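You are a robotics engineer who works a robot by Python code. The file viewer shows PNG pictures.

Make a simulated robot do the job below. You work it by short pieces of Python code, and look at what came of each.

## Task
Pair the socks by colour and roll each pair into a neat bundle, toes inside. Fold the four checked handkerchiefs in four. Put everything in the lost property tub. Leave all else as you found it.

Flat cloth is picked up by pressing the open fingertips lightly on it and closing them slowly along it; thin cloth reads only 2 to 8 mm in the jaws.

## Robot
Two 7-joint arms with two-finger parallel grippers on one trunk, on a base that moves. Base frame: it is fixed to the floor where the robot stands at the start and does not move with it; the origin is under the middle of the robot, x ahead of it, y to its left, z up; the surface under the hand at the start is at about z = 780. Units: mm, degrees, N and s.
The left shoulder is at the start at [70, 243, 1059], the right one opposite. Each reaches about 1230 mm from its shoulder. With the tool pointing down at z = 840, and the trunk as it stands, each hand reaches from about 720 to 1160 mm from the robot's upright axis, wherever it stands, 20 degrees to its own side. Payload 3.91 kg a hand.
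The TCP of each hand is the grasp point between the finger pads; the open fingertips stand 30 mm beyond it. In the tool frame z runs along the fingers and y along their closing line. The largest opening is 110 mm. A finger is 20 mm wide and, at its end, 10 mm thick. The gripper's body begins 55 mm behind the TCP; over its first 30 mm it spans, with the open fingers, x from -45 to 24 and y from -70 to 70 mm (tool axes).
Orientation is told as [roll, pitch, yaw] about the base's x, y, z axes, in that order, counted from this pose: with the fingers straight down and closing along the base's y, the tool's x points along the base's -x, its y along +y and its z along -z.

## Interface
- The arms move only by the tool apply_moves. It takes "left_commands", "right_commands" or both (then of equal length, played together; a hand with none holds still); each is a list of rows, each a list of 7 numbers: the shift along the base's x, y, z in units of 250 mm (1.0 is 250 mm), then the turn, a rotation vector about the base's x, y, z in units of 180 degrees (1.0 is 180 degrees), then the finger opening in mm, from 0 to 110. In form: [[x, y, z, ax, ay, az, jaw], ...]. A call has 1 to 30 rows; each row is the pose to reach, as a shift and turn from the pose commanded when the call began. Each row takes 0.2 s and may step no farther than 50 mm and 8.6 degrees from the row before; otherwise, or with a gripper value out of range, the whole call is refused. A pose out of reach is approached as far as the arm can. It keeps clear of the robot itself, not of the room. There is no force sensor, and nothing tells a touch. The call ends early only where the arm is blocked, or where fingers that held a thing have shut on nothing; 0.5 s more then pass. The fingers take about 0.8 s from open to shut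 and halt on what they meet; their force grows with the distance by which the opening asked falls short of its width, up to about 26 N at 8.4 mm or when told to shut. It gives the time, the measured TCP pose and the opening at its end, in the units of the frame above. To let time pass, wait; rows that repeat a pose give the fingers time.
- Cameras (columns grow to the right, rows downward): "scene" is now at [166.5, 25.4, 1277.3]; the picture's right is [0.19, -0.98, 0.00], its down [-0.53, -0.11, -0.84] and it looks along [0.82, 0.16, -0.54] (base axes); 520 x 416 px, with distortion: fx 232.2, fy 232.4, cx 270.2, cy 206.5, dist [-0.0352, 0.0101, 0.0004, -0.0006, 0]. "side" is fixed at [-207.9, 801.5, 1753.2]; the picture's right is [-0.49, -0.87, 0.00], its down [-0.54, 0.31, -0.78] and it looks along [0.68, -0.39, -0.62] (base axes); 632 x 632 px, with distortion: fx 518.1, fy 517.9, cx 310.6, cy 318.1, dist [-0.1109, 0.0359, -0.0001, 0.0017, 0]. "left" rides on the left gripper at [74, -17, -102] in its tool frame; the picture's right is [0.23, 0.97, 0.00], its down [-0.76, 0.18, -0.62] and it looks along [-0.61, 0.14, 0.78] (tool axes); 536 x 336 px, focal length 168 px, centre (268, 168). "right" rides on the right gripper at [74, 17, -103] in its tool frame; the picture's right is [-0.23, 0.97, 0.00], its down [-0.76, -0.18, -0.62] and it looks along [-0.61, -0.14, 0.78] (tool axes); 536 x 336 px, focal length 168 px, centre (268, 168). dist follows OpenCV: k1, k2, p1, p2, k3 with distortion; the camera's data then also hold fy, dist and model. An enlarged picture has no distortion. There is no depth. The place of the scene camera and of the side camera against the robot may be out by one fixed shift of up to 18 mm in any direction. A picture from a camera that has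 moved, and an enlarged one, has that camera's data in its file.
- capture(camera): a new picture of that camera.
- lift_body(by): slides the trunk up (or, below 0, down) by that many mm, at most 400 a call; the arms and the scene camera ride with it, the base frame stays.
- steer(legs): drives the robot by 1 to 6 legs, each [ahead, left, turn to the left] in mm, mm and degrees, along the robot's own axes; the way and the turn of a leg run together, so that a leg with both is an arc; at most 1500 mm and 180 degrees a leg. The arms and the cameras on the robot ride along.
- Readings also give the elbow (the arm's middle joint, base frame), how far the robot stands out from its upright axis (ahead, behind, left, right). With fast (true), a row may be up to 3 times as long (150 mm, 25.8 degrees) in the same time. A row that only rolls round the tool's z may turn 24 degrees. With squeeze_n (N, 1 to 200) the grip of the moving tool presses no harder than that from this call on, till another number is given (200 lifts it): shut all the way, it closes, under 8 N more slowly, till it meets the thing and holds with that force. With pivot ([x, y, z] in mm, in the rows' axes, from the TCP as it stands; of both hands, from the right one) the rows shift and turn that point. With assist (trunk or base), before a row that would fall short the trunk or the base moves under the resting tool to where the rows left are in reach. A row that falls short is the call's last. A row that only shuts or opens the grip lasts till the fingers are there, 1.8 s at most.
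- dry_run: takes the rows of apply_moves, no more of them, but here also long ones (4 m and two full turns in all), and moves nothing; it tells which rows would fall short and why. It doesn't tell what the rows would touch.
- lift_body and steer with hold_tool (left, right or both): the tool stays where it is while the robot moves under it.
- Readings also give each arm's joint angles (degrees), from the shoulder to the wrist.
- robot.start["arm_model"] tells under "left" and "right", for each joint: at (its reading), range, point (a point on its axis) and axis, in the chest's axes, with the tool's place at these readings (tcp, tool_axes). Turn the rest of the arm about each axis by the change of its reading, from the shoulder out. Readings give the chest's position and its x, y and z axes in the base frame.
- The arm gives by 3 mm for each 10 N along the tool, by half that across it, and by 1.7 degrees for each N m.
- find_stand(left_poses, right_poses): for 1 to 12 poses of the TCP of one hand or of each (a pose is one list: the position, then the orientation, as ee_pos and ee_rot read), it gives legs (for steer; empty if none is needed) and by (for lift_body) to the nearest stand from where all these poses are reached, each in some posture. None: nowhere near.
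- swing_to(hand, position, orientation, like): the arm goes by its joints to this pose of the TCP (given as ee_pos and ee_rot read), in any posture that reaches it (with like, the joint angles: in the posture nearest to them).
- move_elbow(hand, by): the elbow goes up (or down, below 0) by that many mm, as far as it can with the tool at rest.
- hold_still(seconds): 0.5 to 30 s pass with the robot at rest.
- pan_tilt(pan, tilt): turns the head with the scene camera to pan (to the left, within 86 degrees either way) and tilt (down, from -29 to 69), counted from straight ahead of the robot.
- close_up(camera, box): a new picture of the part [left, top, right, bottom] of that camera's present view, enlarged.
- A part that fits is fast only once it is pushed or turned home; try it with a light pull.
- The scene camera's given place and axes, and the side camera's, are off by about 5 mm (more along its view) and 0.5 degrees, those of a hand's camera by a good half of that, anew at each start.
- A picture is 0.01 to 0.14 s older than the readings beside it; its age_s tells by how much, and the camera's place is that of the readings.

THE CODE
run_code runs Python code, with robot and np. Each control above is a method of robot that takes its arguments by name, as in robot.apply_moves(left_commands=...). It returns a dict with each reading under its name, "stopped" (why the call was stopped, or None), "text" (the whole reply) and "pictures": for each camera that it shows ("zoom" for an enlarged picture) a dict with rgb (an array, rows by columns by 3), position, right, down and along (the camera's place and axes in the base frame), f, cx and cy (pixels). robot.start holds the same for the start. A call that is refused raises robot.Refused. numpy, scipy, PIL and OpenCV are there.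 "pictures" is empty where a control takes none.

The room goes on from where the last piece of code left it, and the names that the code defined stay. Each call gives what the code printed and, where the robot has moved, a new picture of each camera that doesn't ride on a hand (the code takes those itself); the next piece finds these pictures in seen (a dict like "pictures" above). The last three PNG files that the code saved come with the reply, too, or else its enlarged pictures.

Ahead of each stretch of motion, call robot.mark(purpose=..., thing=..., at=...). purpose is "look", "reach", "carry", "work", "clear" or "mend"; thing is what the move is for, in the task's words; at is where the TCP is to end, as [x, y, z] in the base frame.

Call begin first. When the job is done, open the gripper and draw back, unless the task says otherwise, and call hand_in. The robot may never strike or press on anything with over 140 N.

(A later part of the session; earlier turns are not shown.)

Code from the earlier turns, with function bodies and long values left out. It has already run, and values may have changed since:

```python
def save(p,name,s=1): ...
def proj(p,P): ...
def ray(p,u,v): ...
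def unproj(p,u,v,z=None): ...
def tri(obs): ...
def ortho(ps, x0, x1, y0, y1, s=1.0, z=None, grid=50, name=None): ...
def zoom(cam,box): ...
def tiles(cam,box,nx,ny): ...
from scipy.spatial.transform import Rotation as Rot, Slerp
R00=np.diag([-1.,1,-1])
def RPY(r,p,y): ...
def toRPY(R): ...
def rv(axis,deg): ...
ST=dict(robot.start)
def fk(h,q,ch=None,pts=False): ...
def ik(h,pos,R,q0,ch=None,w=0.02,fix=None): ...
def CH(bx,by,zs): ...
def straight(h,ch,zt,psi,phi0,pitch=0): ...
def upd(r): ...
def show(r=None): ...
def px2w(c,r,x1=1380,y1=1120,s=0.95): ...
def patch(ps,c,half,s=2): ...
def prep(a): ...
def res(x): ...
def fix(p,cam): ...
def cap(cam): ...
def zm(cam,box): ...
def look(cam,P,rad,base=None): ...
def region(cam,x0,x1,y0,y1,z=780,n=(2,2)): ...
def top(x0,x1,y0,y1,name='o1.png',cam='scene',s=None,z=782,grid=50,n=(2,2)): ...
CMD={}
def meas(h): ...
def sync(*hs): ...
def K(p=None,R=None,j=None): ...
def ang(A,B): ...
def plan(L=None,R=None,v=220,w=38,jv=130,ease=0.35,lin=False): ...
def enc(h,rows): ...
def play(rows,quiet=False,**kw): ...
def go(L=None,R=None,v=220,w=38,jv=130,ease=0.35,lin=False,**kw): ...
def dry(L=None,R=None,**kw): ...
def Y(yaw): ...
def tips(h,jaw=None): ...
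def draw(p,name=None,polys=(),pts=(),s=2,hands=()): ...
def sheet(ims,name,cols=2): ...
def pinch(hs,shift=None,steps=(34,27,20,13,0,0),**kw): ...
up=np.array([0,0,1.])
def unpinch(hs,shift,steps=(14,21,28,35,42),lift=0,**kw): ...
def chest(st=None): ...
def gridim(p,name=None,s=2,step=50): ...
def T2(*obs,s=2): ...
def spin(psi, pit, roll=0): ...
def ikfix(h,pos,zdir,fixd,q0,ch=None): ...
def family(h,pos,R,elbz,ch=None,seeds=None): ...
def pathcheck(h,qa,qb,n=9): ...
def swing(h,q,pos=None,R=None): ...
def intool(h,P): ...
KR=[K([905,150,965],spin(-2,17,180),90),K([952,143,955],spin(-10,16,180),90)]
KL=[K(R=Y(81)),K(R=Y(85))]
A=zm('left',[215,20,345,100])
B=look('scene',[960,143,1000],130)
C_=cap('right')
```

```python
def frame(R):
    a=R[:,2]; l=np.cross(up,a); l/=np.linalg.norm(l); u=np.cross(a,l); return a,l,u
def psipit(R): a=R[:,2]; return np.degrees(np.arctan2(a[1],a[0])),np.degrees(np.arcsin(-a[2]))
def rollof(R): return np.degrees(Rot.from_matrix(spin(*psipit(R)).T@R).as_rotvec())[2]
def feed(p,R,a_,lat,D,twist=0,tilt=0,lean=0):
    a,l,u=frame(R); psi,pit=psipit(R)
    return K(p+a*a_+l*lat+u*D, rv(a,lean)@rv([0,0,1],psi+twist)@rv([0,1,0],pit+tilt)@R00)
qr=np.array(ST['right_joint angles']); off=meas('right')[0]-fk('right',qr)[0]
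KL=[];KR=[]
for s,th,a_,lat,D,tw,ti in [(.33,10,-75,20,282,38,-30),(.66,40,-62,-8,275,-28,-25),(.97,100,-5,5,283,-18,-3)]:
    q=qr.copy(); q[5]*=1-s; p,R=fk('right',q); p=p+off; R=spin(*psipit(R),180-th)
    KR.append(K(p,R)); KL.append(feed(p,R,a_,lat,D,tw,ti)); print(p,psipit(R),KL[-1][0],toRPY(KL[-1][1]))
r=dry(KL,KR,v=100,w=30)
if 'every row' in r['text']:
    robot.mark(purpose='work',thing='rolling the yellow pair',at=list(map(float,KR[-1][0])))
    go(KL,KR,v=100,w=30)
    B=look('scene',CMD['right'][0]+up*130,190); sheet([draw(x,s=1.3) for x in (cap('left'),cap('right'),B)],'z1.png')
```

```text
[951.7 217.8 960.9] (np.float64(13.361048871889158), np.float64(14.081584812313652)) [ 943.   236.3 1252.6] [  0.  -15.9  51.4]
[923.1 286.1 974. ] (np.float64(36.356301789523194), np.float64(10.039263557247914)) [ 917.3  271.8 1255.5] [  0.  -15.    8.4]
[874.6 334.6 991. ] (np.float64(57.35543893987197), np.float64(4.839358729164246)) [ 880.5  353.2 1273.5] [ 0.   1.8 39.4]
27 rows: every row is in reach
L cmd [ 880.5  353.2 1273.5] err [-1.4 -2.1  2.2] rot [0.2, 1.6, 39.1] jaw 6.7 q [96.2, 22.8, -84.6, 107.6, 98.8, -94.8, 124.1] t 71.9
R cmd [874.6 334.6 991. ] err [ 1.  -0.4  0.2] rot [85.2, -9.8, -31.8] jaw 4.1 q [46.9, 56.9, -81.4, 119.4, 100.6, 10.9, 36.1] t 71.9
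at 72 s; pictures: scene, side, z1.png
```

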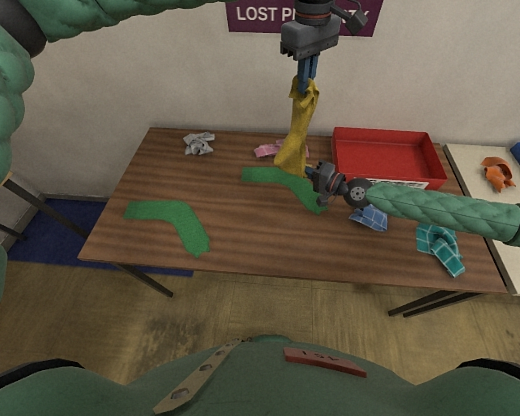

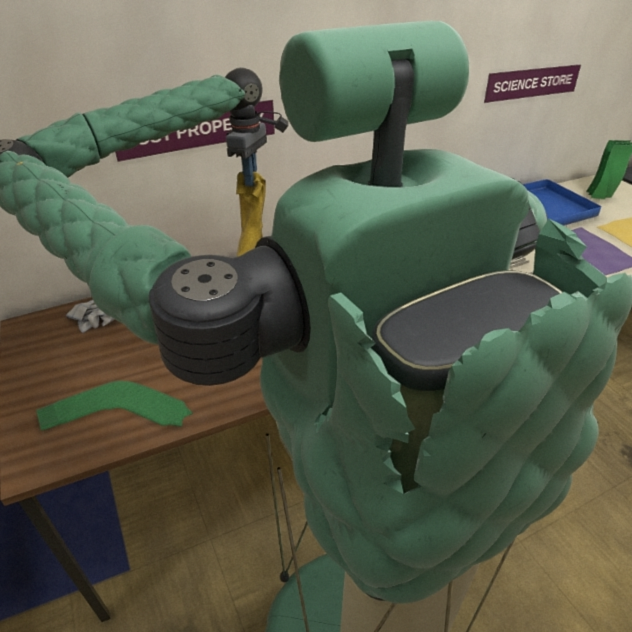

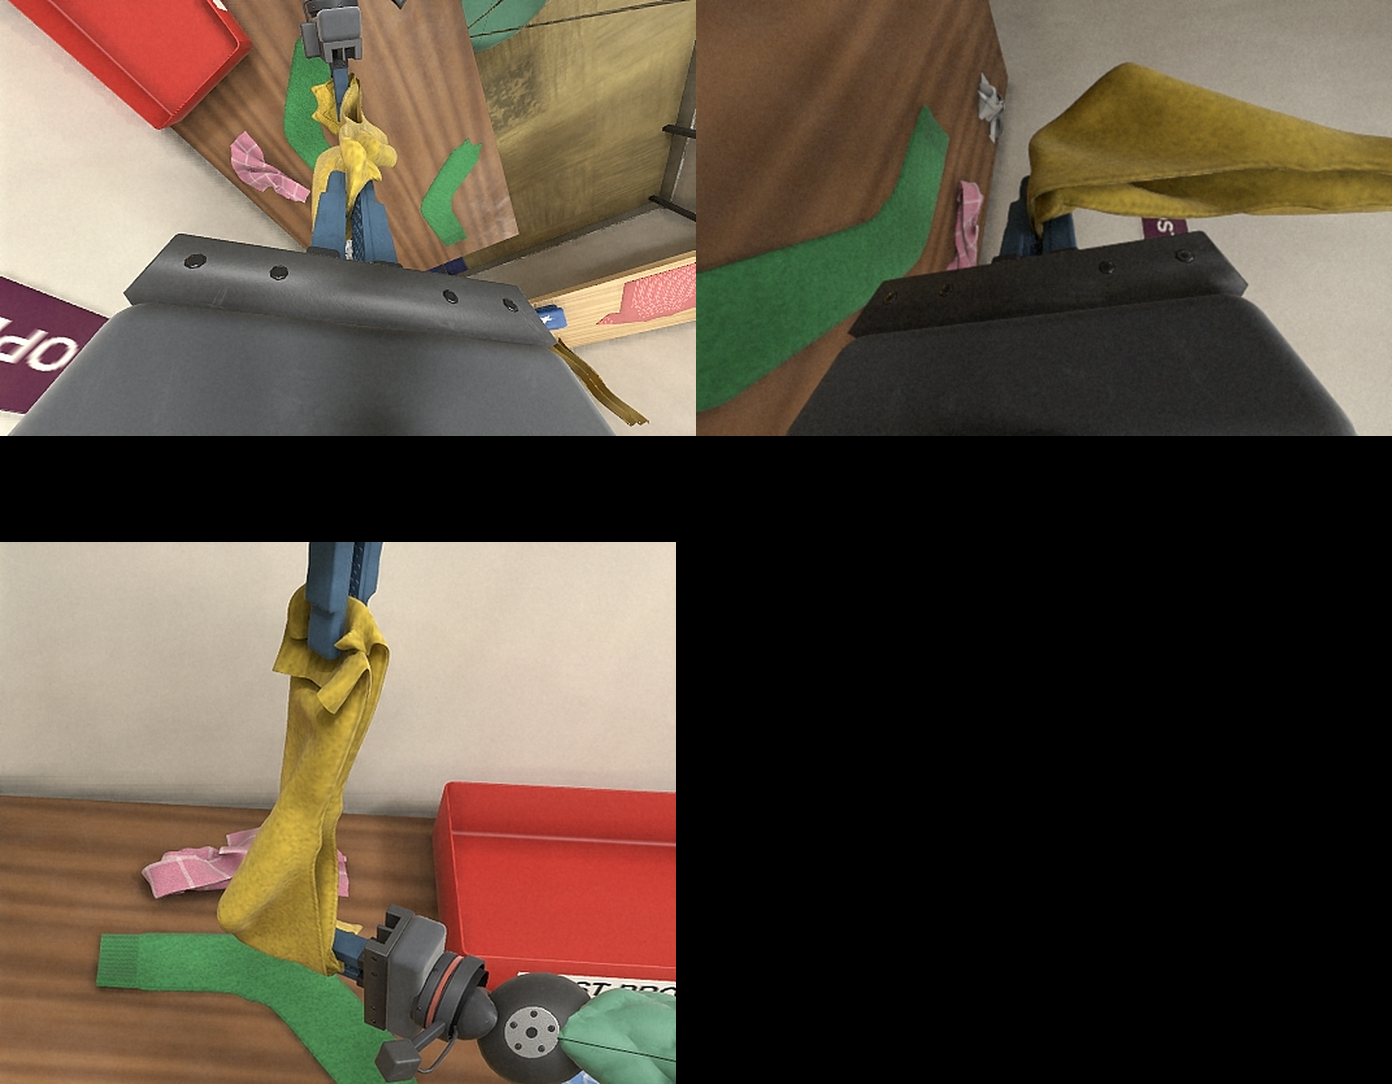

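```python
def takeup(th): return float(np.interp(th,[0,45,90,180,270,360,450,540,630],[0,5,15,47,78,110,147,190,232]))
def wind(th0,th1,D0,a0,a1,lat0,lat1,tw0=0,tw1=0,lean0=0,lean1=0,step=12,target=None,Dfun=None):
    p0,R0,_=CMD['right']; n=int(np.ceil(abs(th1-th0)/step))+1; rowsR=[];rowsL=[]
    wts=np.r_[0.5,np.ones(n-2),0.5]; ss=np.cumsum(wts)/wts.sum()
    for s in ss:
        th=th0+(th1-th0)*s; R=R0@rv([0,0,1],-(th-th0)); rowsR.append([p0.copy(),R,CMD['right'][2]])
        D=D0-takeup(th) if Dfun is None else Dfun(s)
        k=feed(p0,R,a0+(a1-a0)*s,lat0+(lat1-lat0)*s,D,tw0+(tw1-tw0)*s,0,lean0+(lean1-lean0)*s); rowsL.append([k[0],k[1],CMD['left'][2]])
    return {'left':rowsL,'right':rowsR}
def dryrows(rows):
    r=robot.dry_run(**{h+'_commands':enc(h,rows[h][:30]) for h in rows}); print(r['text'][:600]); return 'every row' in r['text']
rows=wind(100,290,302,-5,8,5,18,-18,-3)
if dryrows(rows):
    play(rows)
    B=look('scene',CMD['right'][0]+up*80,140); sheet([draw(x,s=1.3) for x in (zm('left',[170,3,370,128]),cap('right'),B)],'z1.png')
```

```text
every row is in reach
L cmd [ 873.6  366.4 1206.5] err [-1.2 -1.8  2.1] rot [0.3, 4.8, 54.4] jaw 6.7 q [92.1, 25.5, -87.3, 110.4, 95.9, -89.1, 138.8] t 76.2
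R cmd [874.6 334.6 991. ] err [ 0.7 -0.1 -0. ] rot [-84.7, 19.9, 148.9] jaw 4.1 q [66.1, 56.4, -104.5, 119.6, 100.9, 22.1, -148.3] t 76.2
at 77 s; pictures: scene, side, z1.png
```

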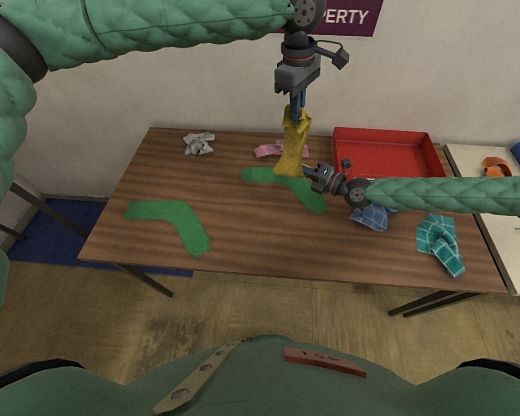

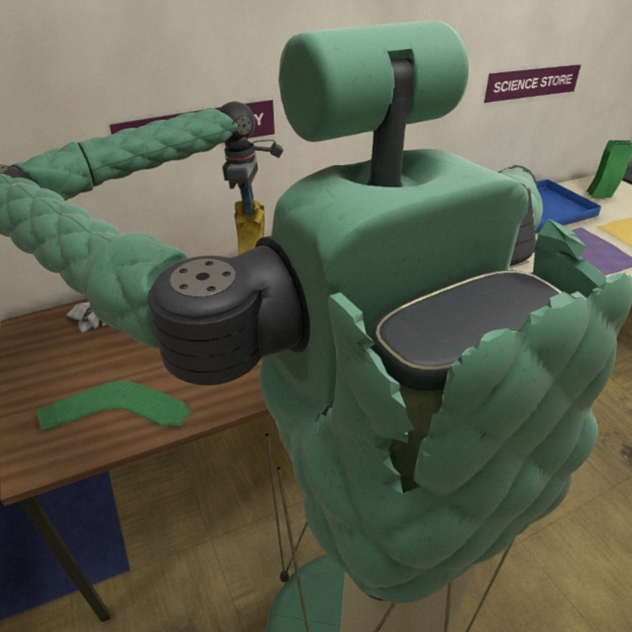

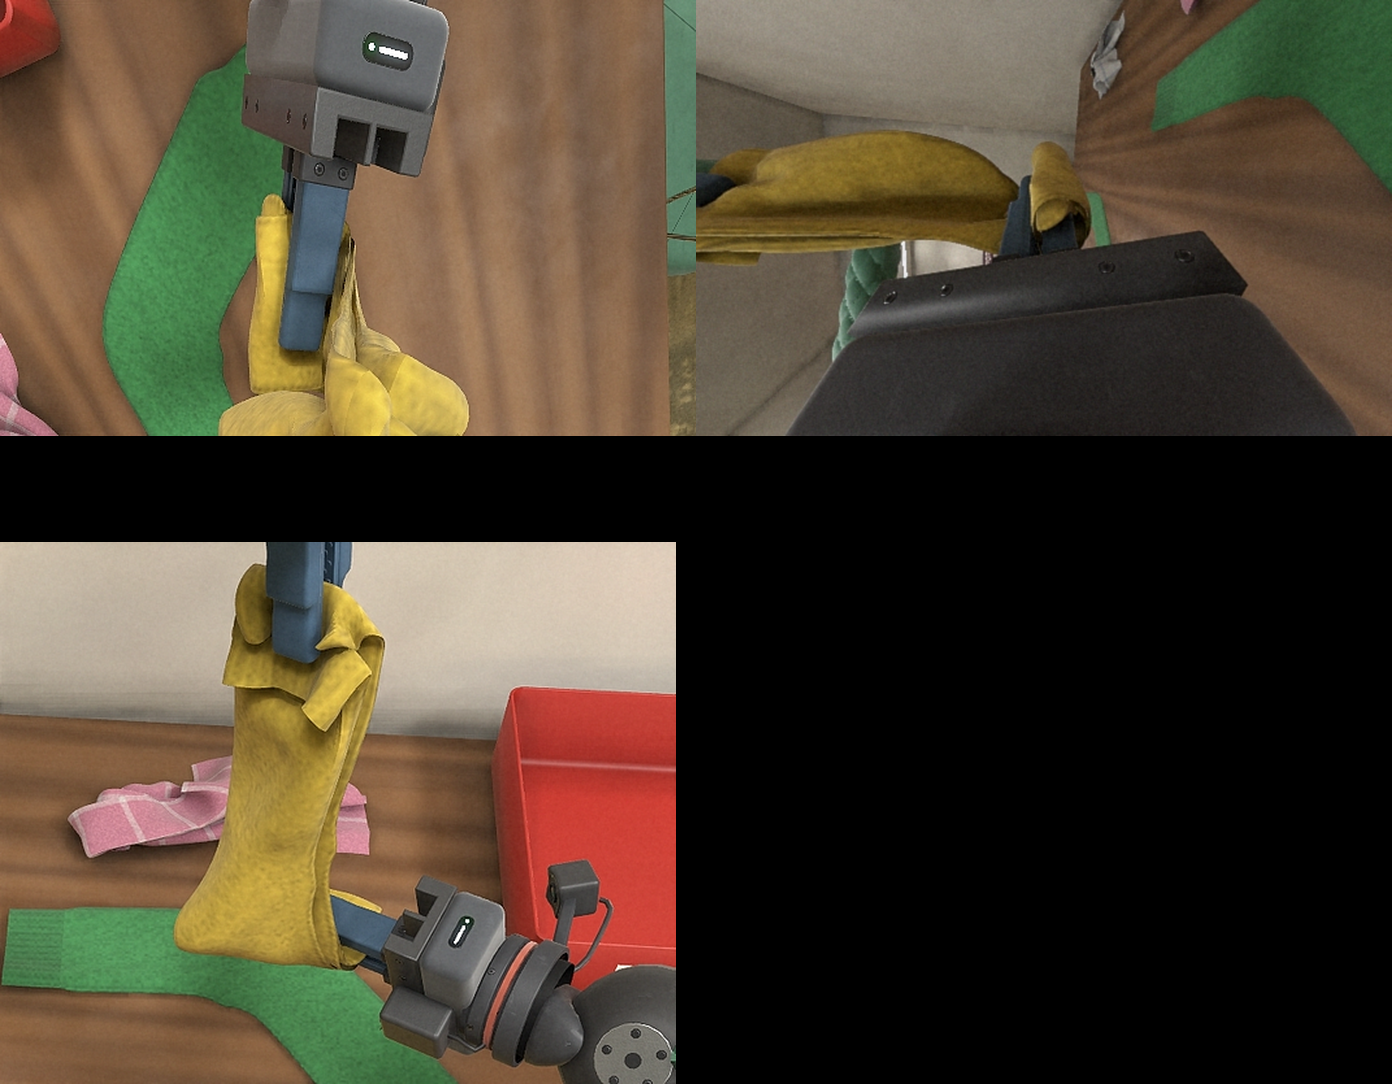

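```python
qr=np.array(ST['right_joint angles']); off=meas('right')[0]-fk('right',qr)[0]
dR=meas('right')[1]@fk('right',qr)[1].T
def jrows(qs):
    out=[]
    for q in qs:
        p,R=fk('right',q); out.append([p+off,dR@R,CMD['right'][2]])
    return out
qs=[]
for s in (.25,.5,.75,1): q=qr.copy(); q[5]*=1-s; qs.append(q)
for i in range(1,24): q=qs[3].copy(); q[4]-=11*i; qs.append(q)
rr=jrows(qs); print(rr[3][0],psipit(rr[3][1]))
dryrows({'right':rr})
```

```text
[827.9 342.9 936.4] (np.float64(71.66678680699208), np.float64(21.99662338246533))
every row is in reach
at 77 s; pictures: scene, side
```

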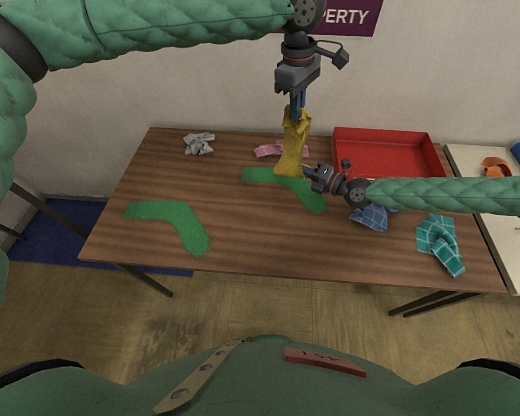

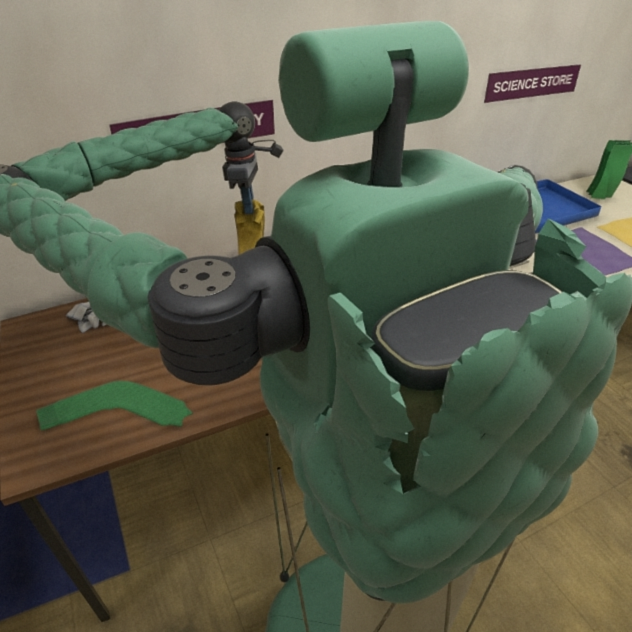

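```python
def theta(R,near): t=180-rollof(R); return t+360*np.round((near-t)/360)
rr=rr[:4+11]; rl=[]; th=290
for i,r_ in enumerate(rr):
    th=theta(r_[1],th); s=(i+1)/len(rr)
    k=feed(r_[0],r_[1],8+8*s,18+4*s,302-takeup(th),-3+3*s); rl.append([k[0],k[1],0.])
print(th)
rows={'left':rl,'right':rr}
if dryrows(rows):
    play(rows)
    B=look('scene',CMD['right'][0]+up*60,120); sheet([draw(x,s=1.3) for x in (zm('left',[150,3,390,153]),cap('right'),B)],'z1.png')
```

```text
407.52277279025714
every row is in reach
L cmd [ 832.1  425.1 1090.2] err [-1.8 -2.1  2.6] rot [0.3, 21.8, 71.6] jaw 6.7 q [79.0, 38.1, -87.2, 119.0, 91.0, -71.6, 149.8] t 80.5
R cmd [828.  342.8 936.3] err [0.5 0.3 0.9] rot [61.3, 38.6, -37.3] jaw 4.1 q [66.2, 56.4, -104.6, 119.5, 5.4, 0.0, -173.8] t 80.5
at 81 s; pictures: scene, side, z1.png
```

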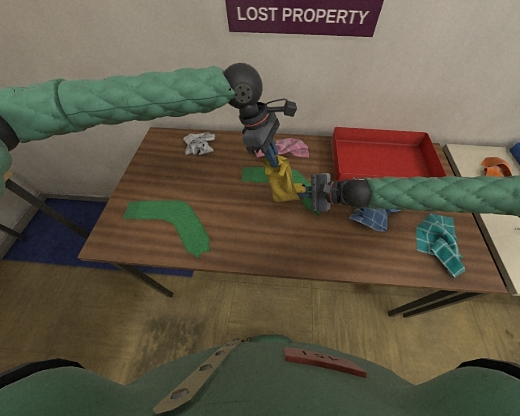

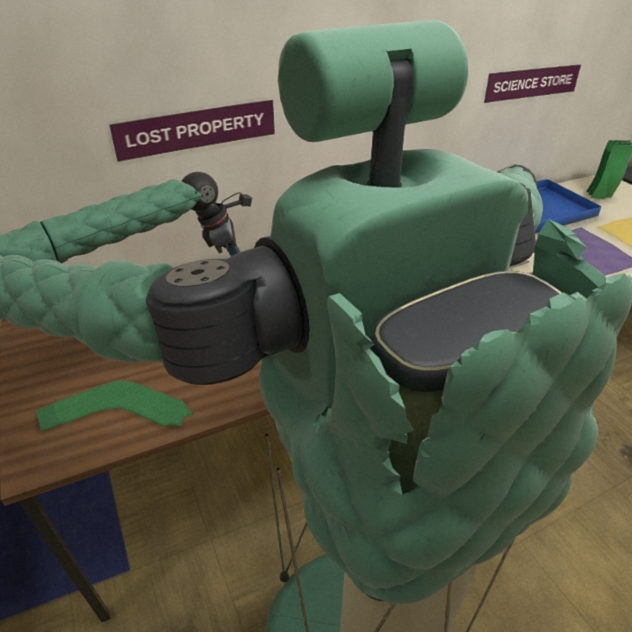

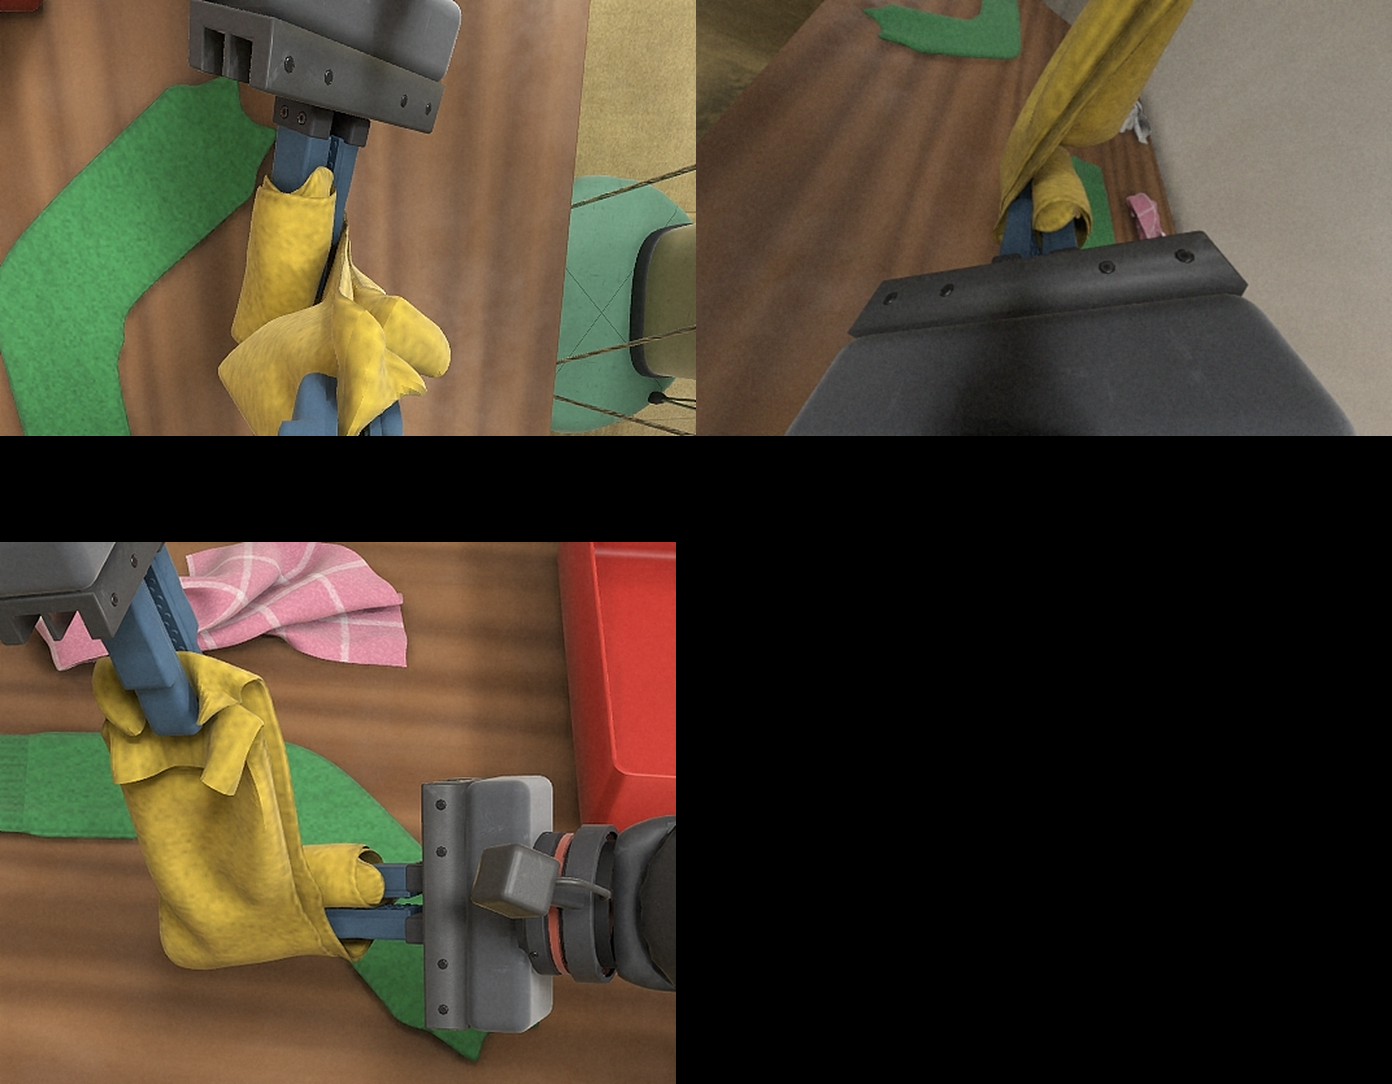

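```python
p,R=meas('right'); a,l,u=frame(R)
ax=[[p+a*z-u*3,p+a*z+u*3] for z in (-40,-20,0,20,40,60,80)]+[[p-a*40,p+a*80]]
B=look('scene',p+up*40+a*20,85); C_=zm('right',[190,3,400,200])
draw(B,'z1.png',polys=ax); draw(C_,'z2.png',polys=ax); draw(zm('left',[190,20,370,140]),'z3.png',polys=ax)
```

```text
at 81 s; pictures: z1.png, z2.png, z3.png
```

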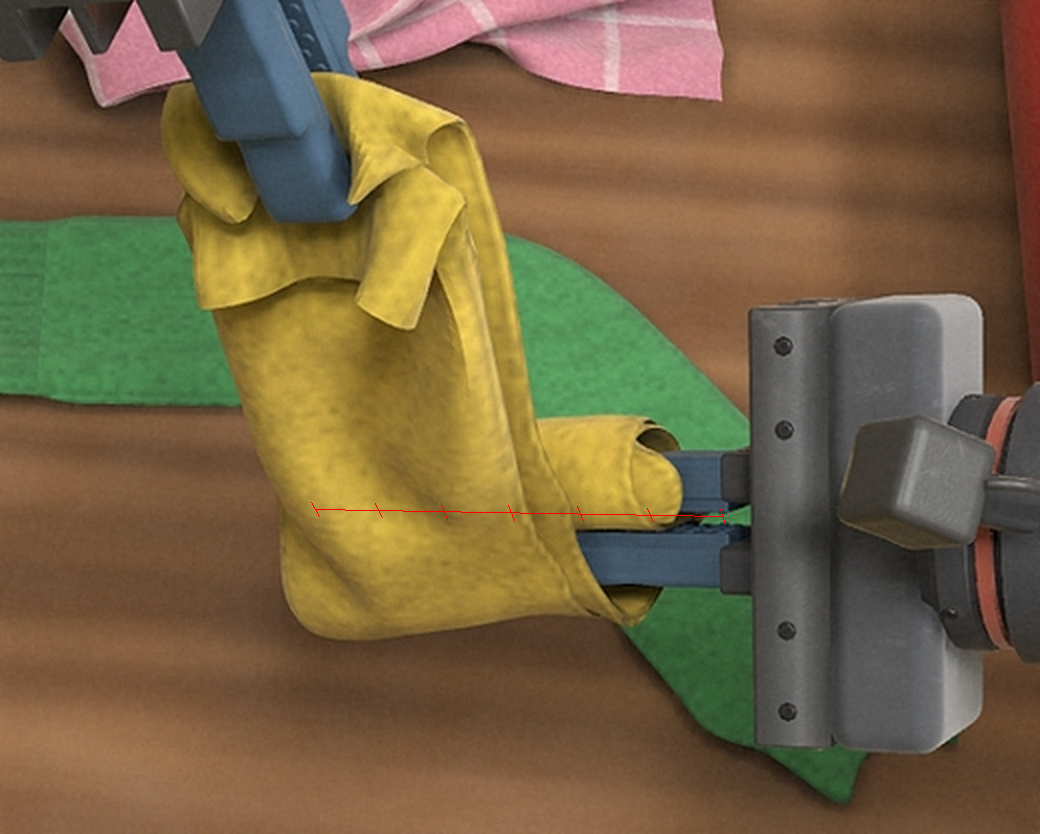

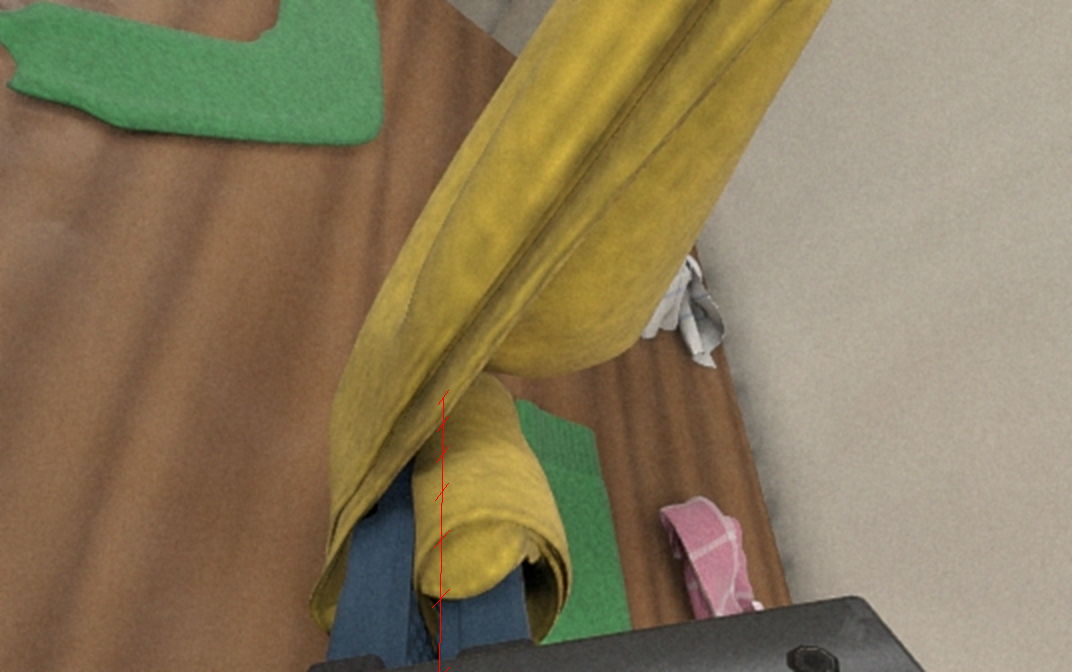

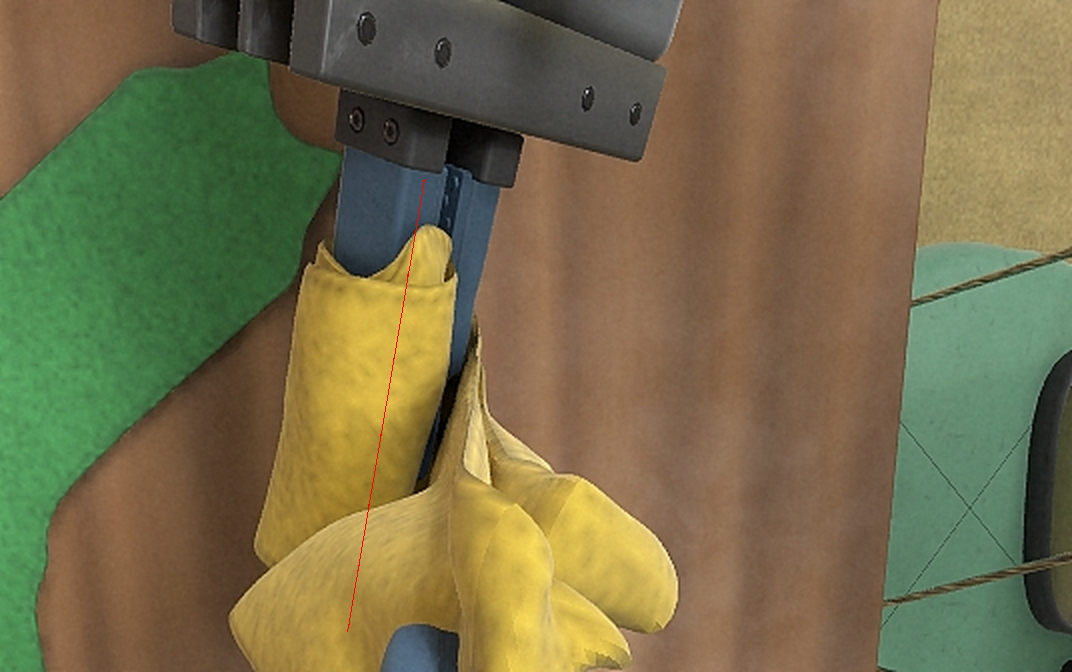

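```python
rows=wind(407.5,495,306,16,-12,22,22,0,0,step=10)
# bring the feed over early
n=len(rows['left']); p,R,_=CMD['right']; a,l,u=frame(R)
for i in range(n):
    s=(i+1)/n; cur=(rows['left'][i][0]-p)@a; want=16-28*min(1,s*2.2); rows['left'][i][0]=rows['left'][i][0]+a*(want-cur)-u*4*(1-s)
play(rows)
p,R=meas('right'); ax=[[p+a*z-u*3,p+a*z+u*3] for z in (-40,-20,0,20,40,60,80)]+[[p-a*40,p+a*80]]
B=look('scene',p+up*30+a*20,85); C_=zm('right',[170,40,400,200]); A=zm('left',[170,20,390,170])
sheet([draw(x,s=1.35,polys=ax) for x in (A,C_,B)],'z1.png')
```

```text
L cmd [ 819.8  388.1 1068.3] err [-1.8 -1.6  2.9] rot [0.2, 21.8, 71.6] jaw 6.7 q [77.5, 34.3, -88.3, 118.3, 87.8, -70.6, 153.1] t 83.2
R cmd [828.  342.8 936.3] err [ 1.3 -0.9  0.4] rot [60.2, -41.0, 2.2] jaw 4.1 q [47.1, 57.0, -81.5, 119.3, -91.9, 11.3, -169.6] t 83.2
at 84 s; pictures: scene, side, z1.png
```

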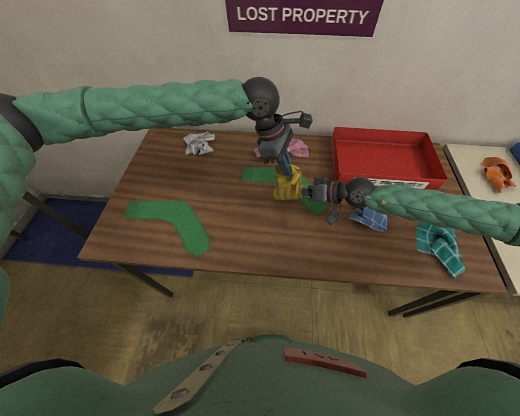

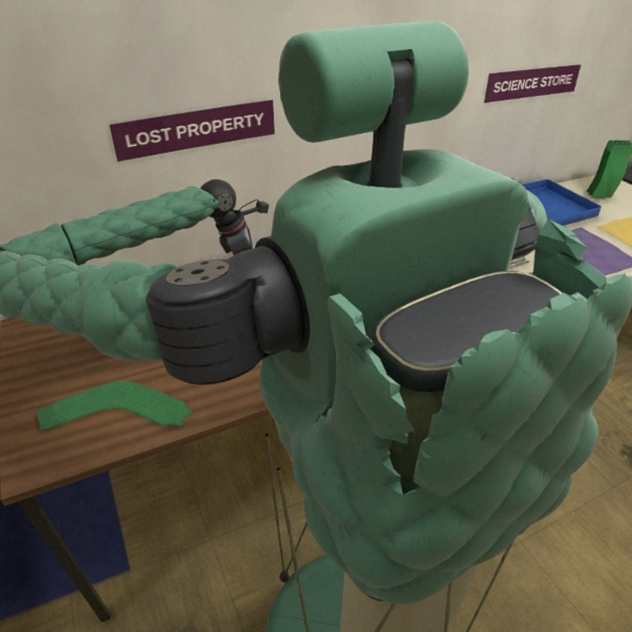

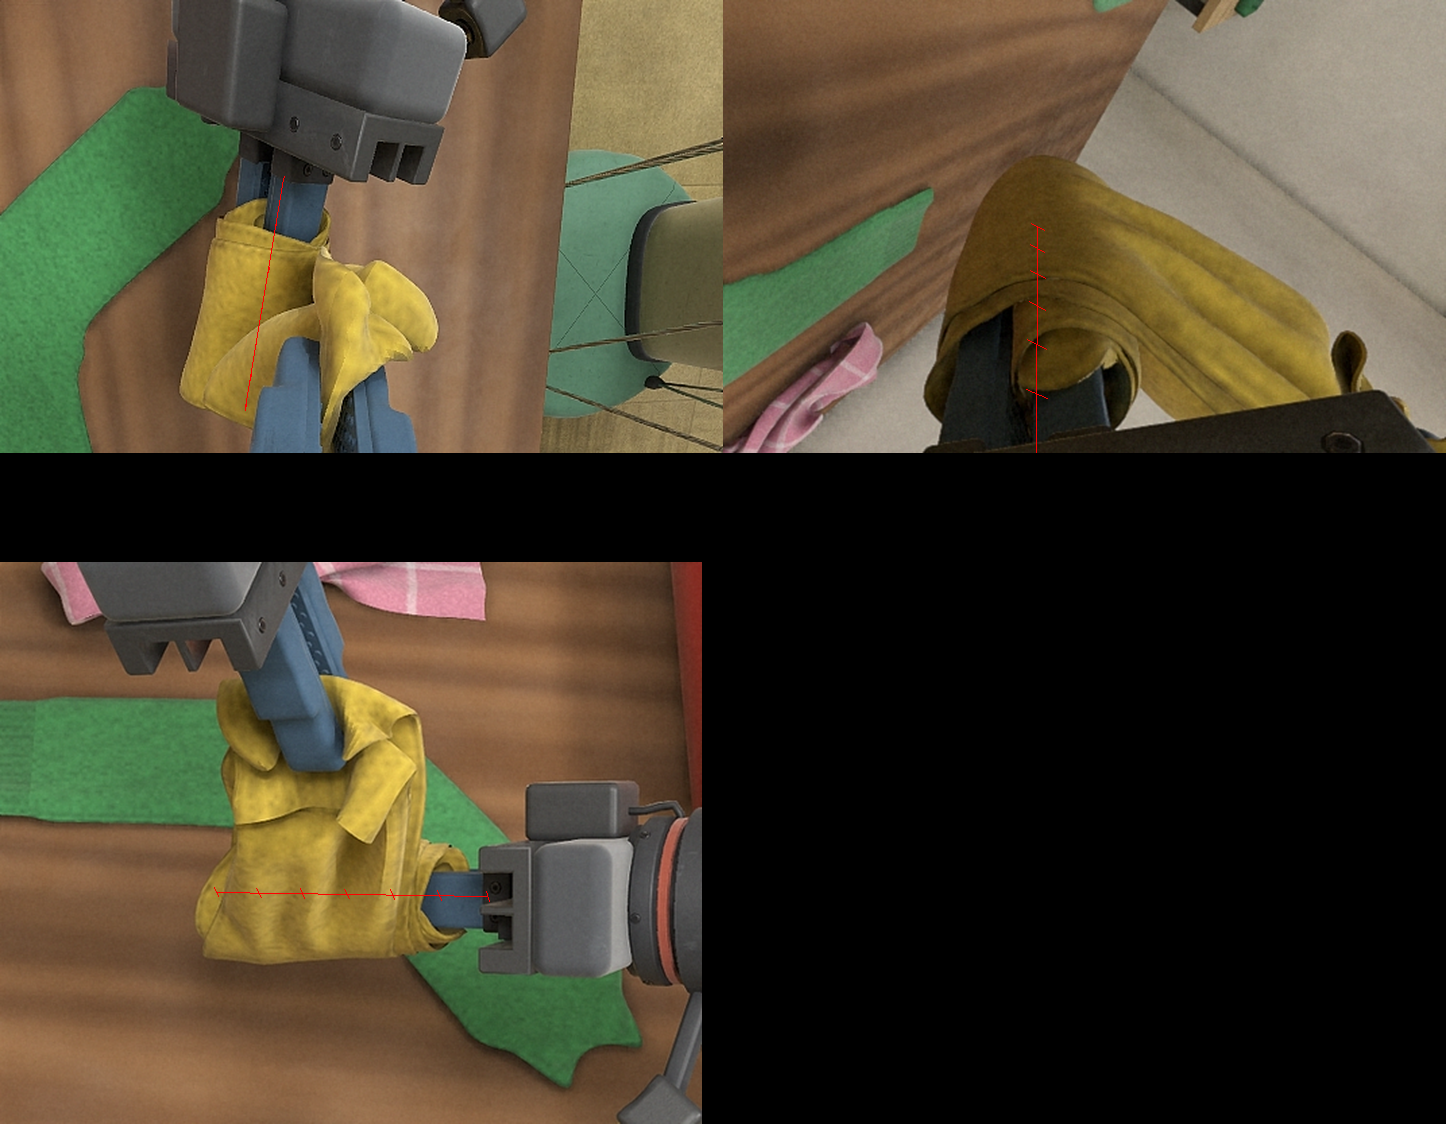

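```python
rows=wind(495,560,304,-12,-12,22,20,0,0,step=10)
ok=dryrows(rows)
qr=np.array(ST['right_joint angles']); off=meas('right')[0]-fk('right',qr)[0]; dR=meas('right')[1]@fk('right',qr)[1].T
qs=[]
for s in (.5,1): q=qr.copy(); q[5]*=1-s; qs.append(q)
for i in range(1,8): q=qs[1].copy(); q[4]-=9.6*i; qs.append(q)
rr=jrows(qs); print(rr[1][0],psipit(rr[1][1]),theta(rr[-1][1],560)); ok2=dryrows({'right':rr})
```

```text
right hand would fall short: row 1 (row 1: joint 7 at its end (1 is at the shoulder); short by 1.0 mm and 3.0 degrees; another posture of the arm reaches the last pose; with assist the robot looks for a place from which the rows are in reach)
[851.9 342.9 966.5] (np.float64(65.07276062669719), np.float64(12.606471192501196)) 564.2033704608555
right hand would fall short: row 2 (row 2: joint 7 at its end (1 is at the shoulder); short by 16.0 mm and 5.0 degrees; another posture of the arm reaches the last pose; with assist the robot looks for a place from which the rows are in reach)
at 86 s; pictures: scene, side
```

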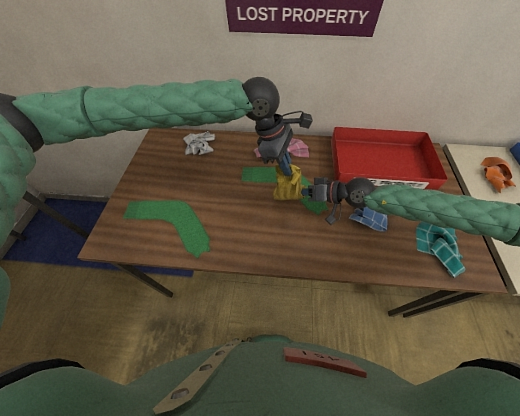

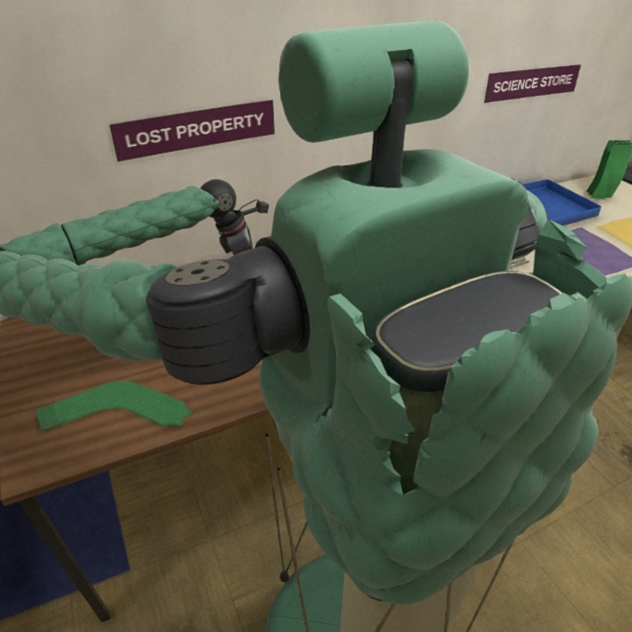

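```python
for j6 in (20,30):
    qs=[]
    for s in np.linspace(0,1,13)[1:]:
        q=qr.copy(); q[4]=qr[4]+(-158-qr[4])*s; q[5]=qr[5]+(j6-qr[5])*min(1,s*1.5); q[6]=qr[6]+3*min(1,s*4); qs.append(q)
    rr=jrows(qs); print(rr[-1][0],psipit(rr[-1][1]),theta(rr[-1][1],560)); ok2=dryrows({'right':rr})
    if ok2: break
```

```text
[874.6 306.9 916.2] (np.float64(52.61973563589052), np.float64(28.907229636225278)) 564.5761262821683
every row is in reach
at 86 s; pictures: scene, side
```

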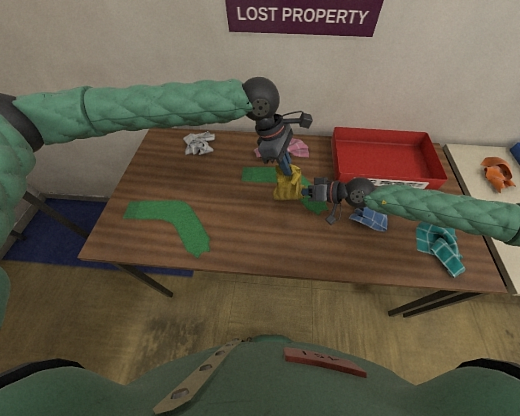

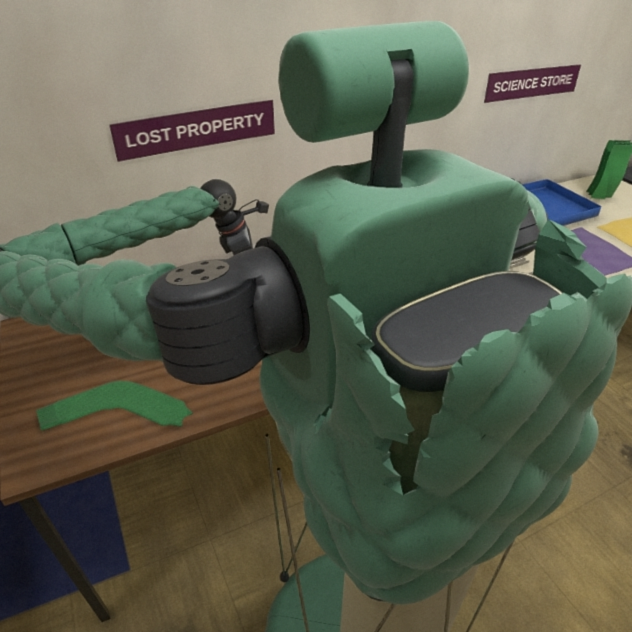

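```python
def overtop(p,R,Lfree,phi,lean,a_,r=23):
    a,l,u=frame(R); f=np.radians(phi); fr=Lfree-r*f
    tip=p+a*a_+r*(np.cos(f)*l+np.sin(f)*u)+fr*(-np.sin(f)*l+np.cos(f)*u)
    k=feed(p,R,0,0,0,0,0,lean); return [tip-k[1][:,2]*30,k[1],0.]
rr=rr+[rr[-1]]*5; rl=[]; th=495
for i,r_ in enumerate(rr):
    th=theta(r_[1],th); s=(i+1)/len(rr)
    rl.append(overtop(r_[0],r_[1],275-takeup(th),88*s**1.6,35*s**1.3,-12+6*s))
rows={'left':rl,'right':rr}
print(max(ang(a[1],b[1]) for a,b in zip([CMD['left']]+rl,rl)))
if dryrows(rows):
    play(rows)
    p,R=meas('right'); a,l,u=frame(R); ax=[[p+a*z-u*3,p+a*z+u*3] for z in (-40,-20,0,20,40,60,80)]+[[p-a*40,p+a*80]]
    B=look('scene',p+up*10+a*20,85); C_=zm('right',[170,40,400,200]); A=zm('left',[170,20,390,170])
    sheet([draw(x,s=1.35,polys=ax) for x in (A,C_,B)],'z1.png')
```

```text
3.9533172480817904
every row is in reach
L cmd [929.2 288.4 961.9] err [-1.8 -1.4  3. ] rot [35.1, 28.8, 52.6] jaw 6.7 q [73.1, 7.6, -92.1, 70.2, 113.6, -102.3, 107.8] t 90.4
R cmd [874.6 306.9 916.2] err [0.5 0.4 0.6] rot [-36.9, -52.7, 95.9] jaw 4.1 q [46.7, 56.8, -81.0, 119.5, -157.9, 20.5, -167.0] t 90.4
at 90 s; pictures: scene, side, z1.png
```

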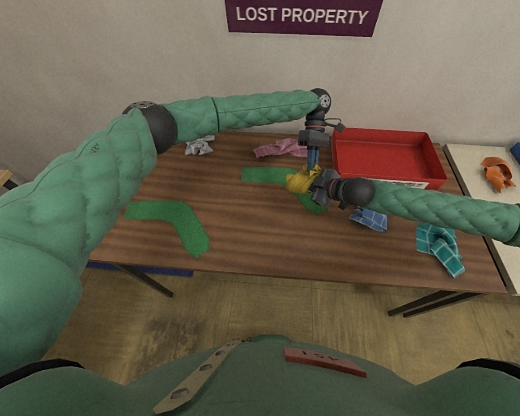

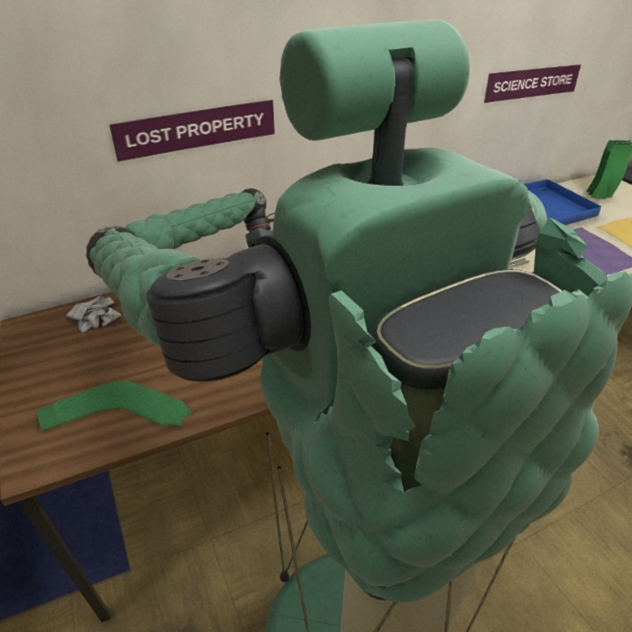

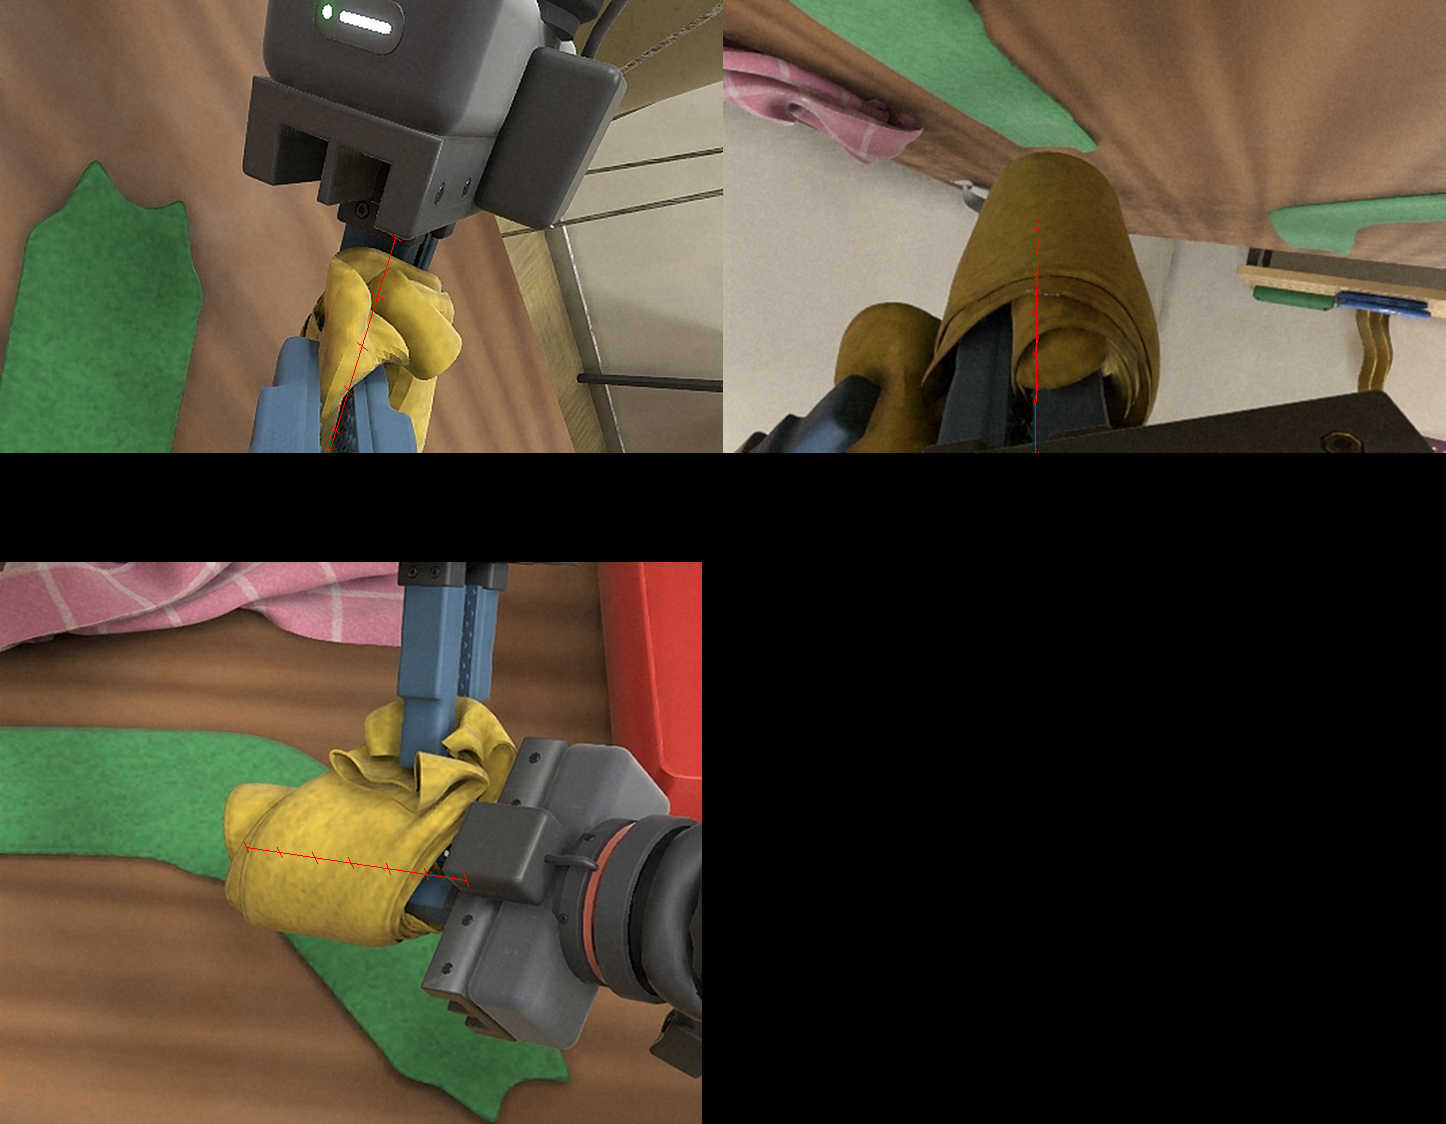

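```python
p,R,_=CMD['right']
KL=[overtop(p,R,76,100,38,12),overtop(p,R,80,122,42,20,r=25)]
go(KL,v=50)
k=KL[-1]; 
go([K(k[0]-k[1][:,1]*8,k[1],22),K(k[0]-k[1][:,1]*12-k[1][:,2]*12,k[1],40),K(k[0]-k[1][:,1]*8-k[1][:,2]*50+frame(R)[0]*10,feed(p,R,0,0,0,0,0,30)[1],70)],v=60,jv=50)
p,R=meas('right'); a,l,u=frame(R); ax=[[p+a*z-u*3,p+a*z+u*3] for z in (-40,-20,0,20,40,60,80)]+[[p-a*40,p+a*80]]
B=look('scene',p+up*10+a*20,85); C_=zm('right',[170,40,400,200]); A=zm('left',[170,20,390,170])
sheet([draw(x,s=1.35,polys=ax) for x in (A,C_,B)],'z1.png')
```

```text
L cmd [938.4 298.1 932.2] err [-1.3 -1.9  3.6] rot [42.2, 29.1, 52.7] jaw 6.7 q [74.3, 4.3, -98.5, 62.8, 118.2, -106.1, 102.0] t 92.1
L cmd [984.3 293.4 955.2] err [-1.3 -2.7  2.1] rot [30.4, 29.0, 52.7] jaw 70.3 q [76.2, 5.8, -96.0, 62.4, 115.8, -98.3, 100.9] t 94.7
at 96 s; pictures: scene, side, z1.png
```

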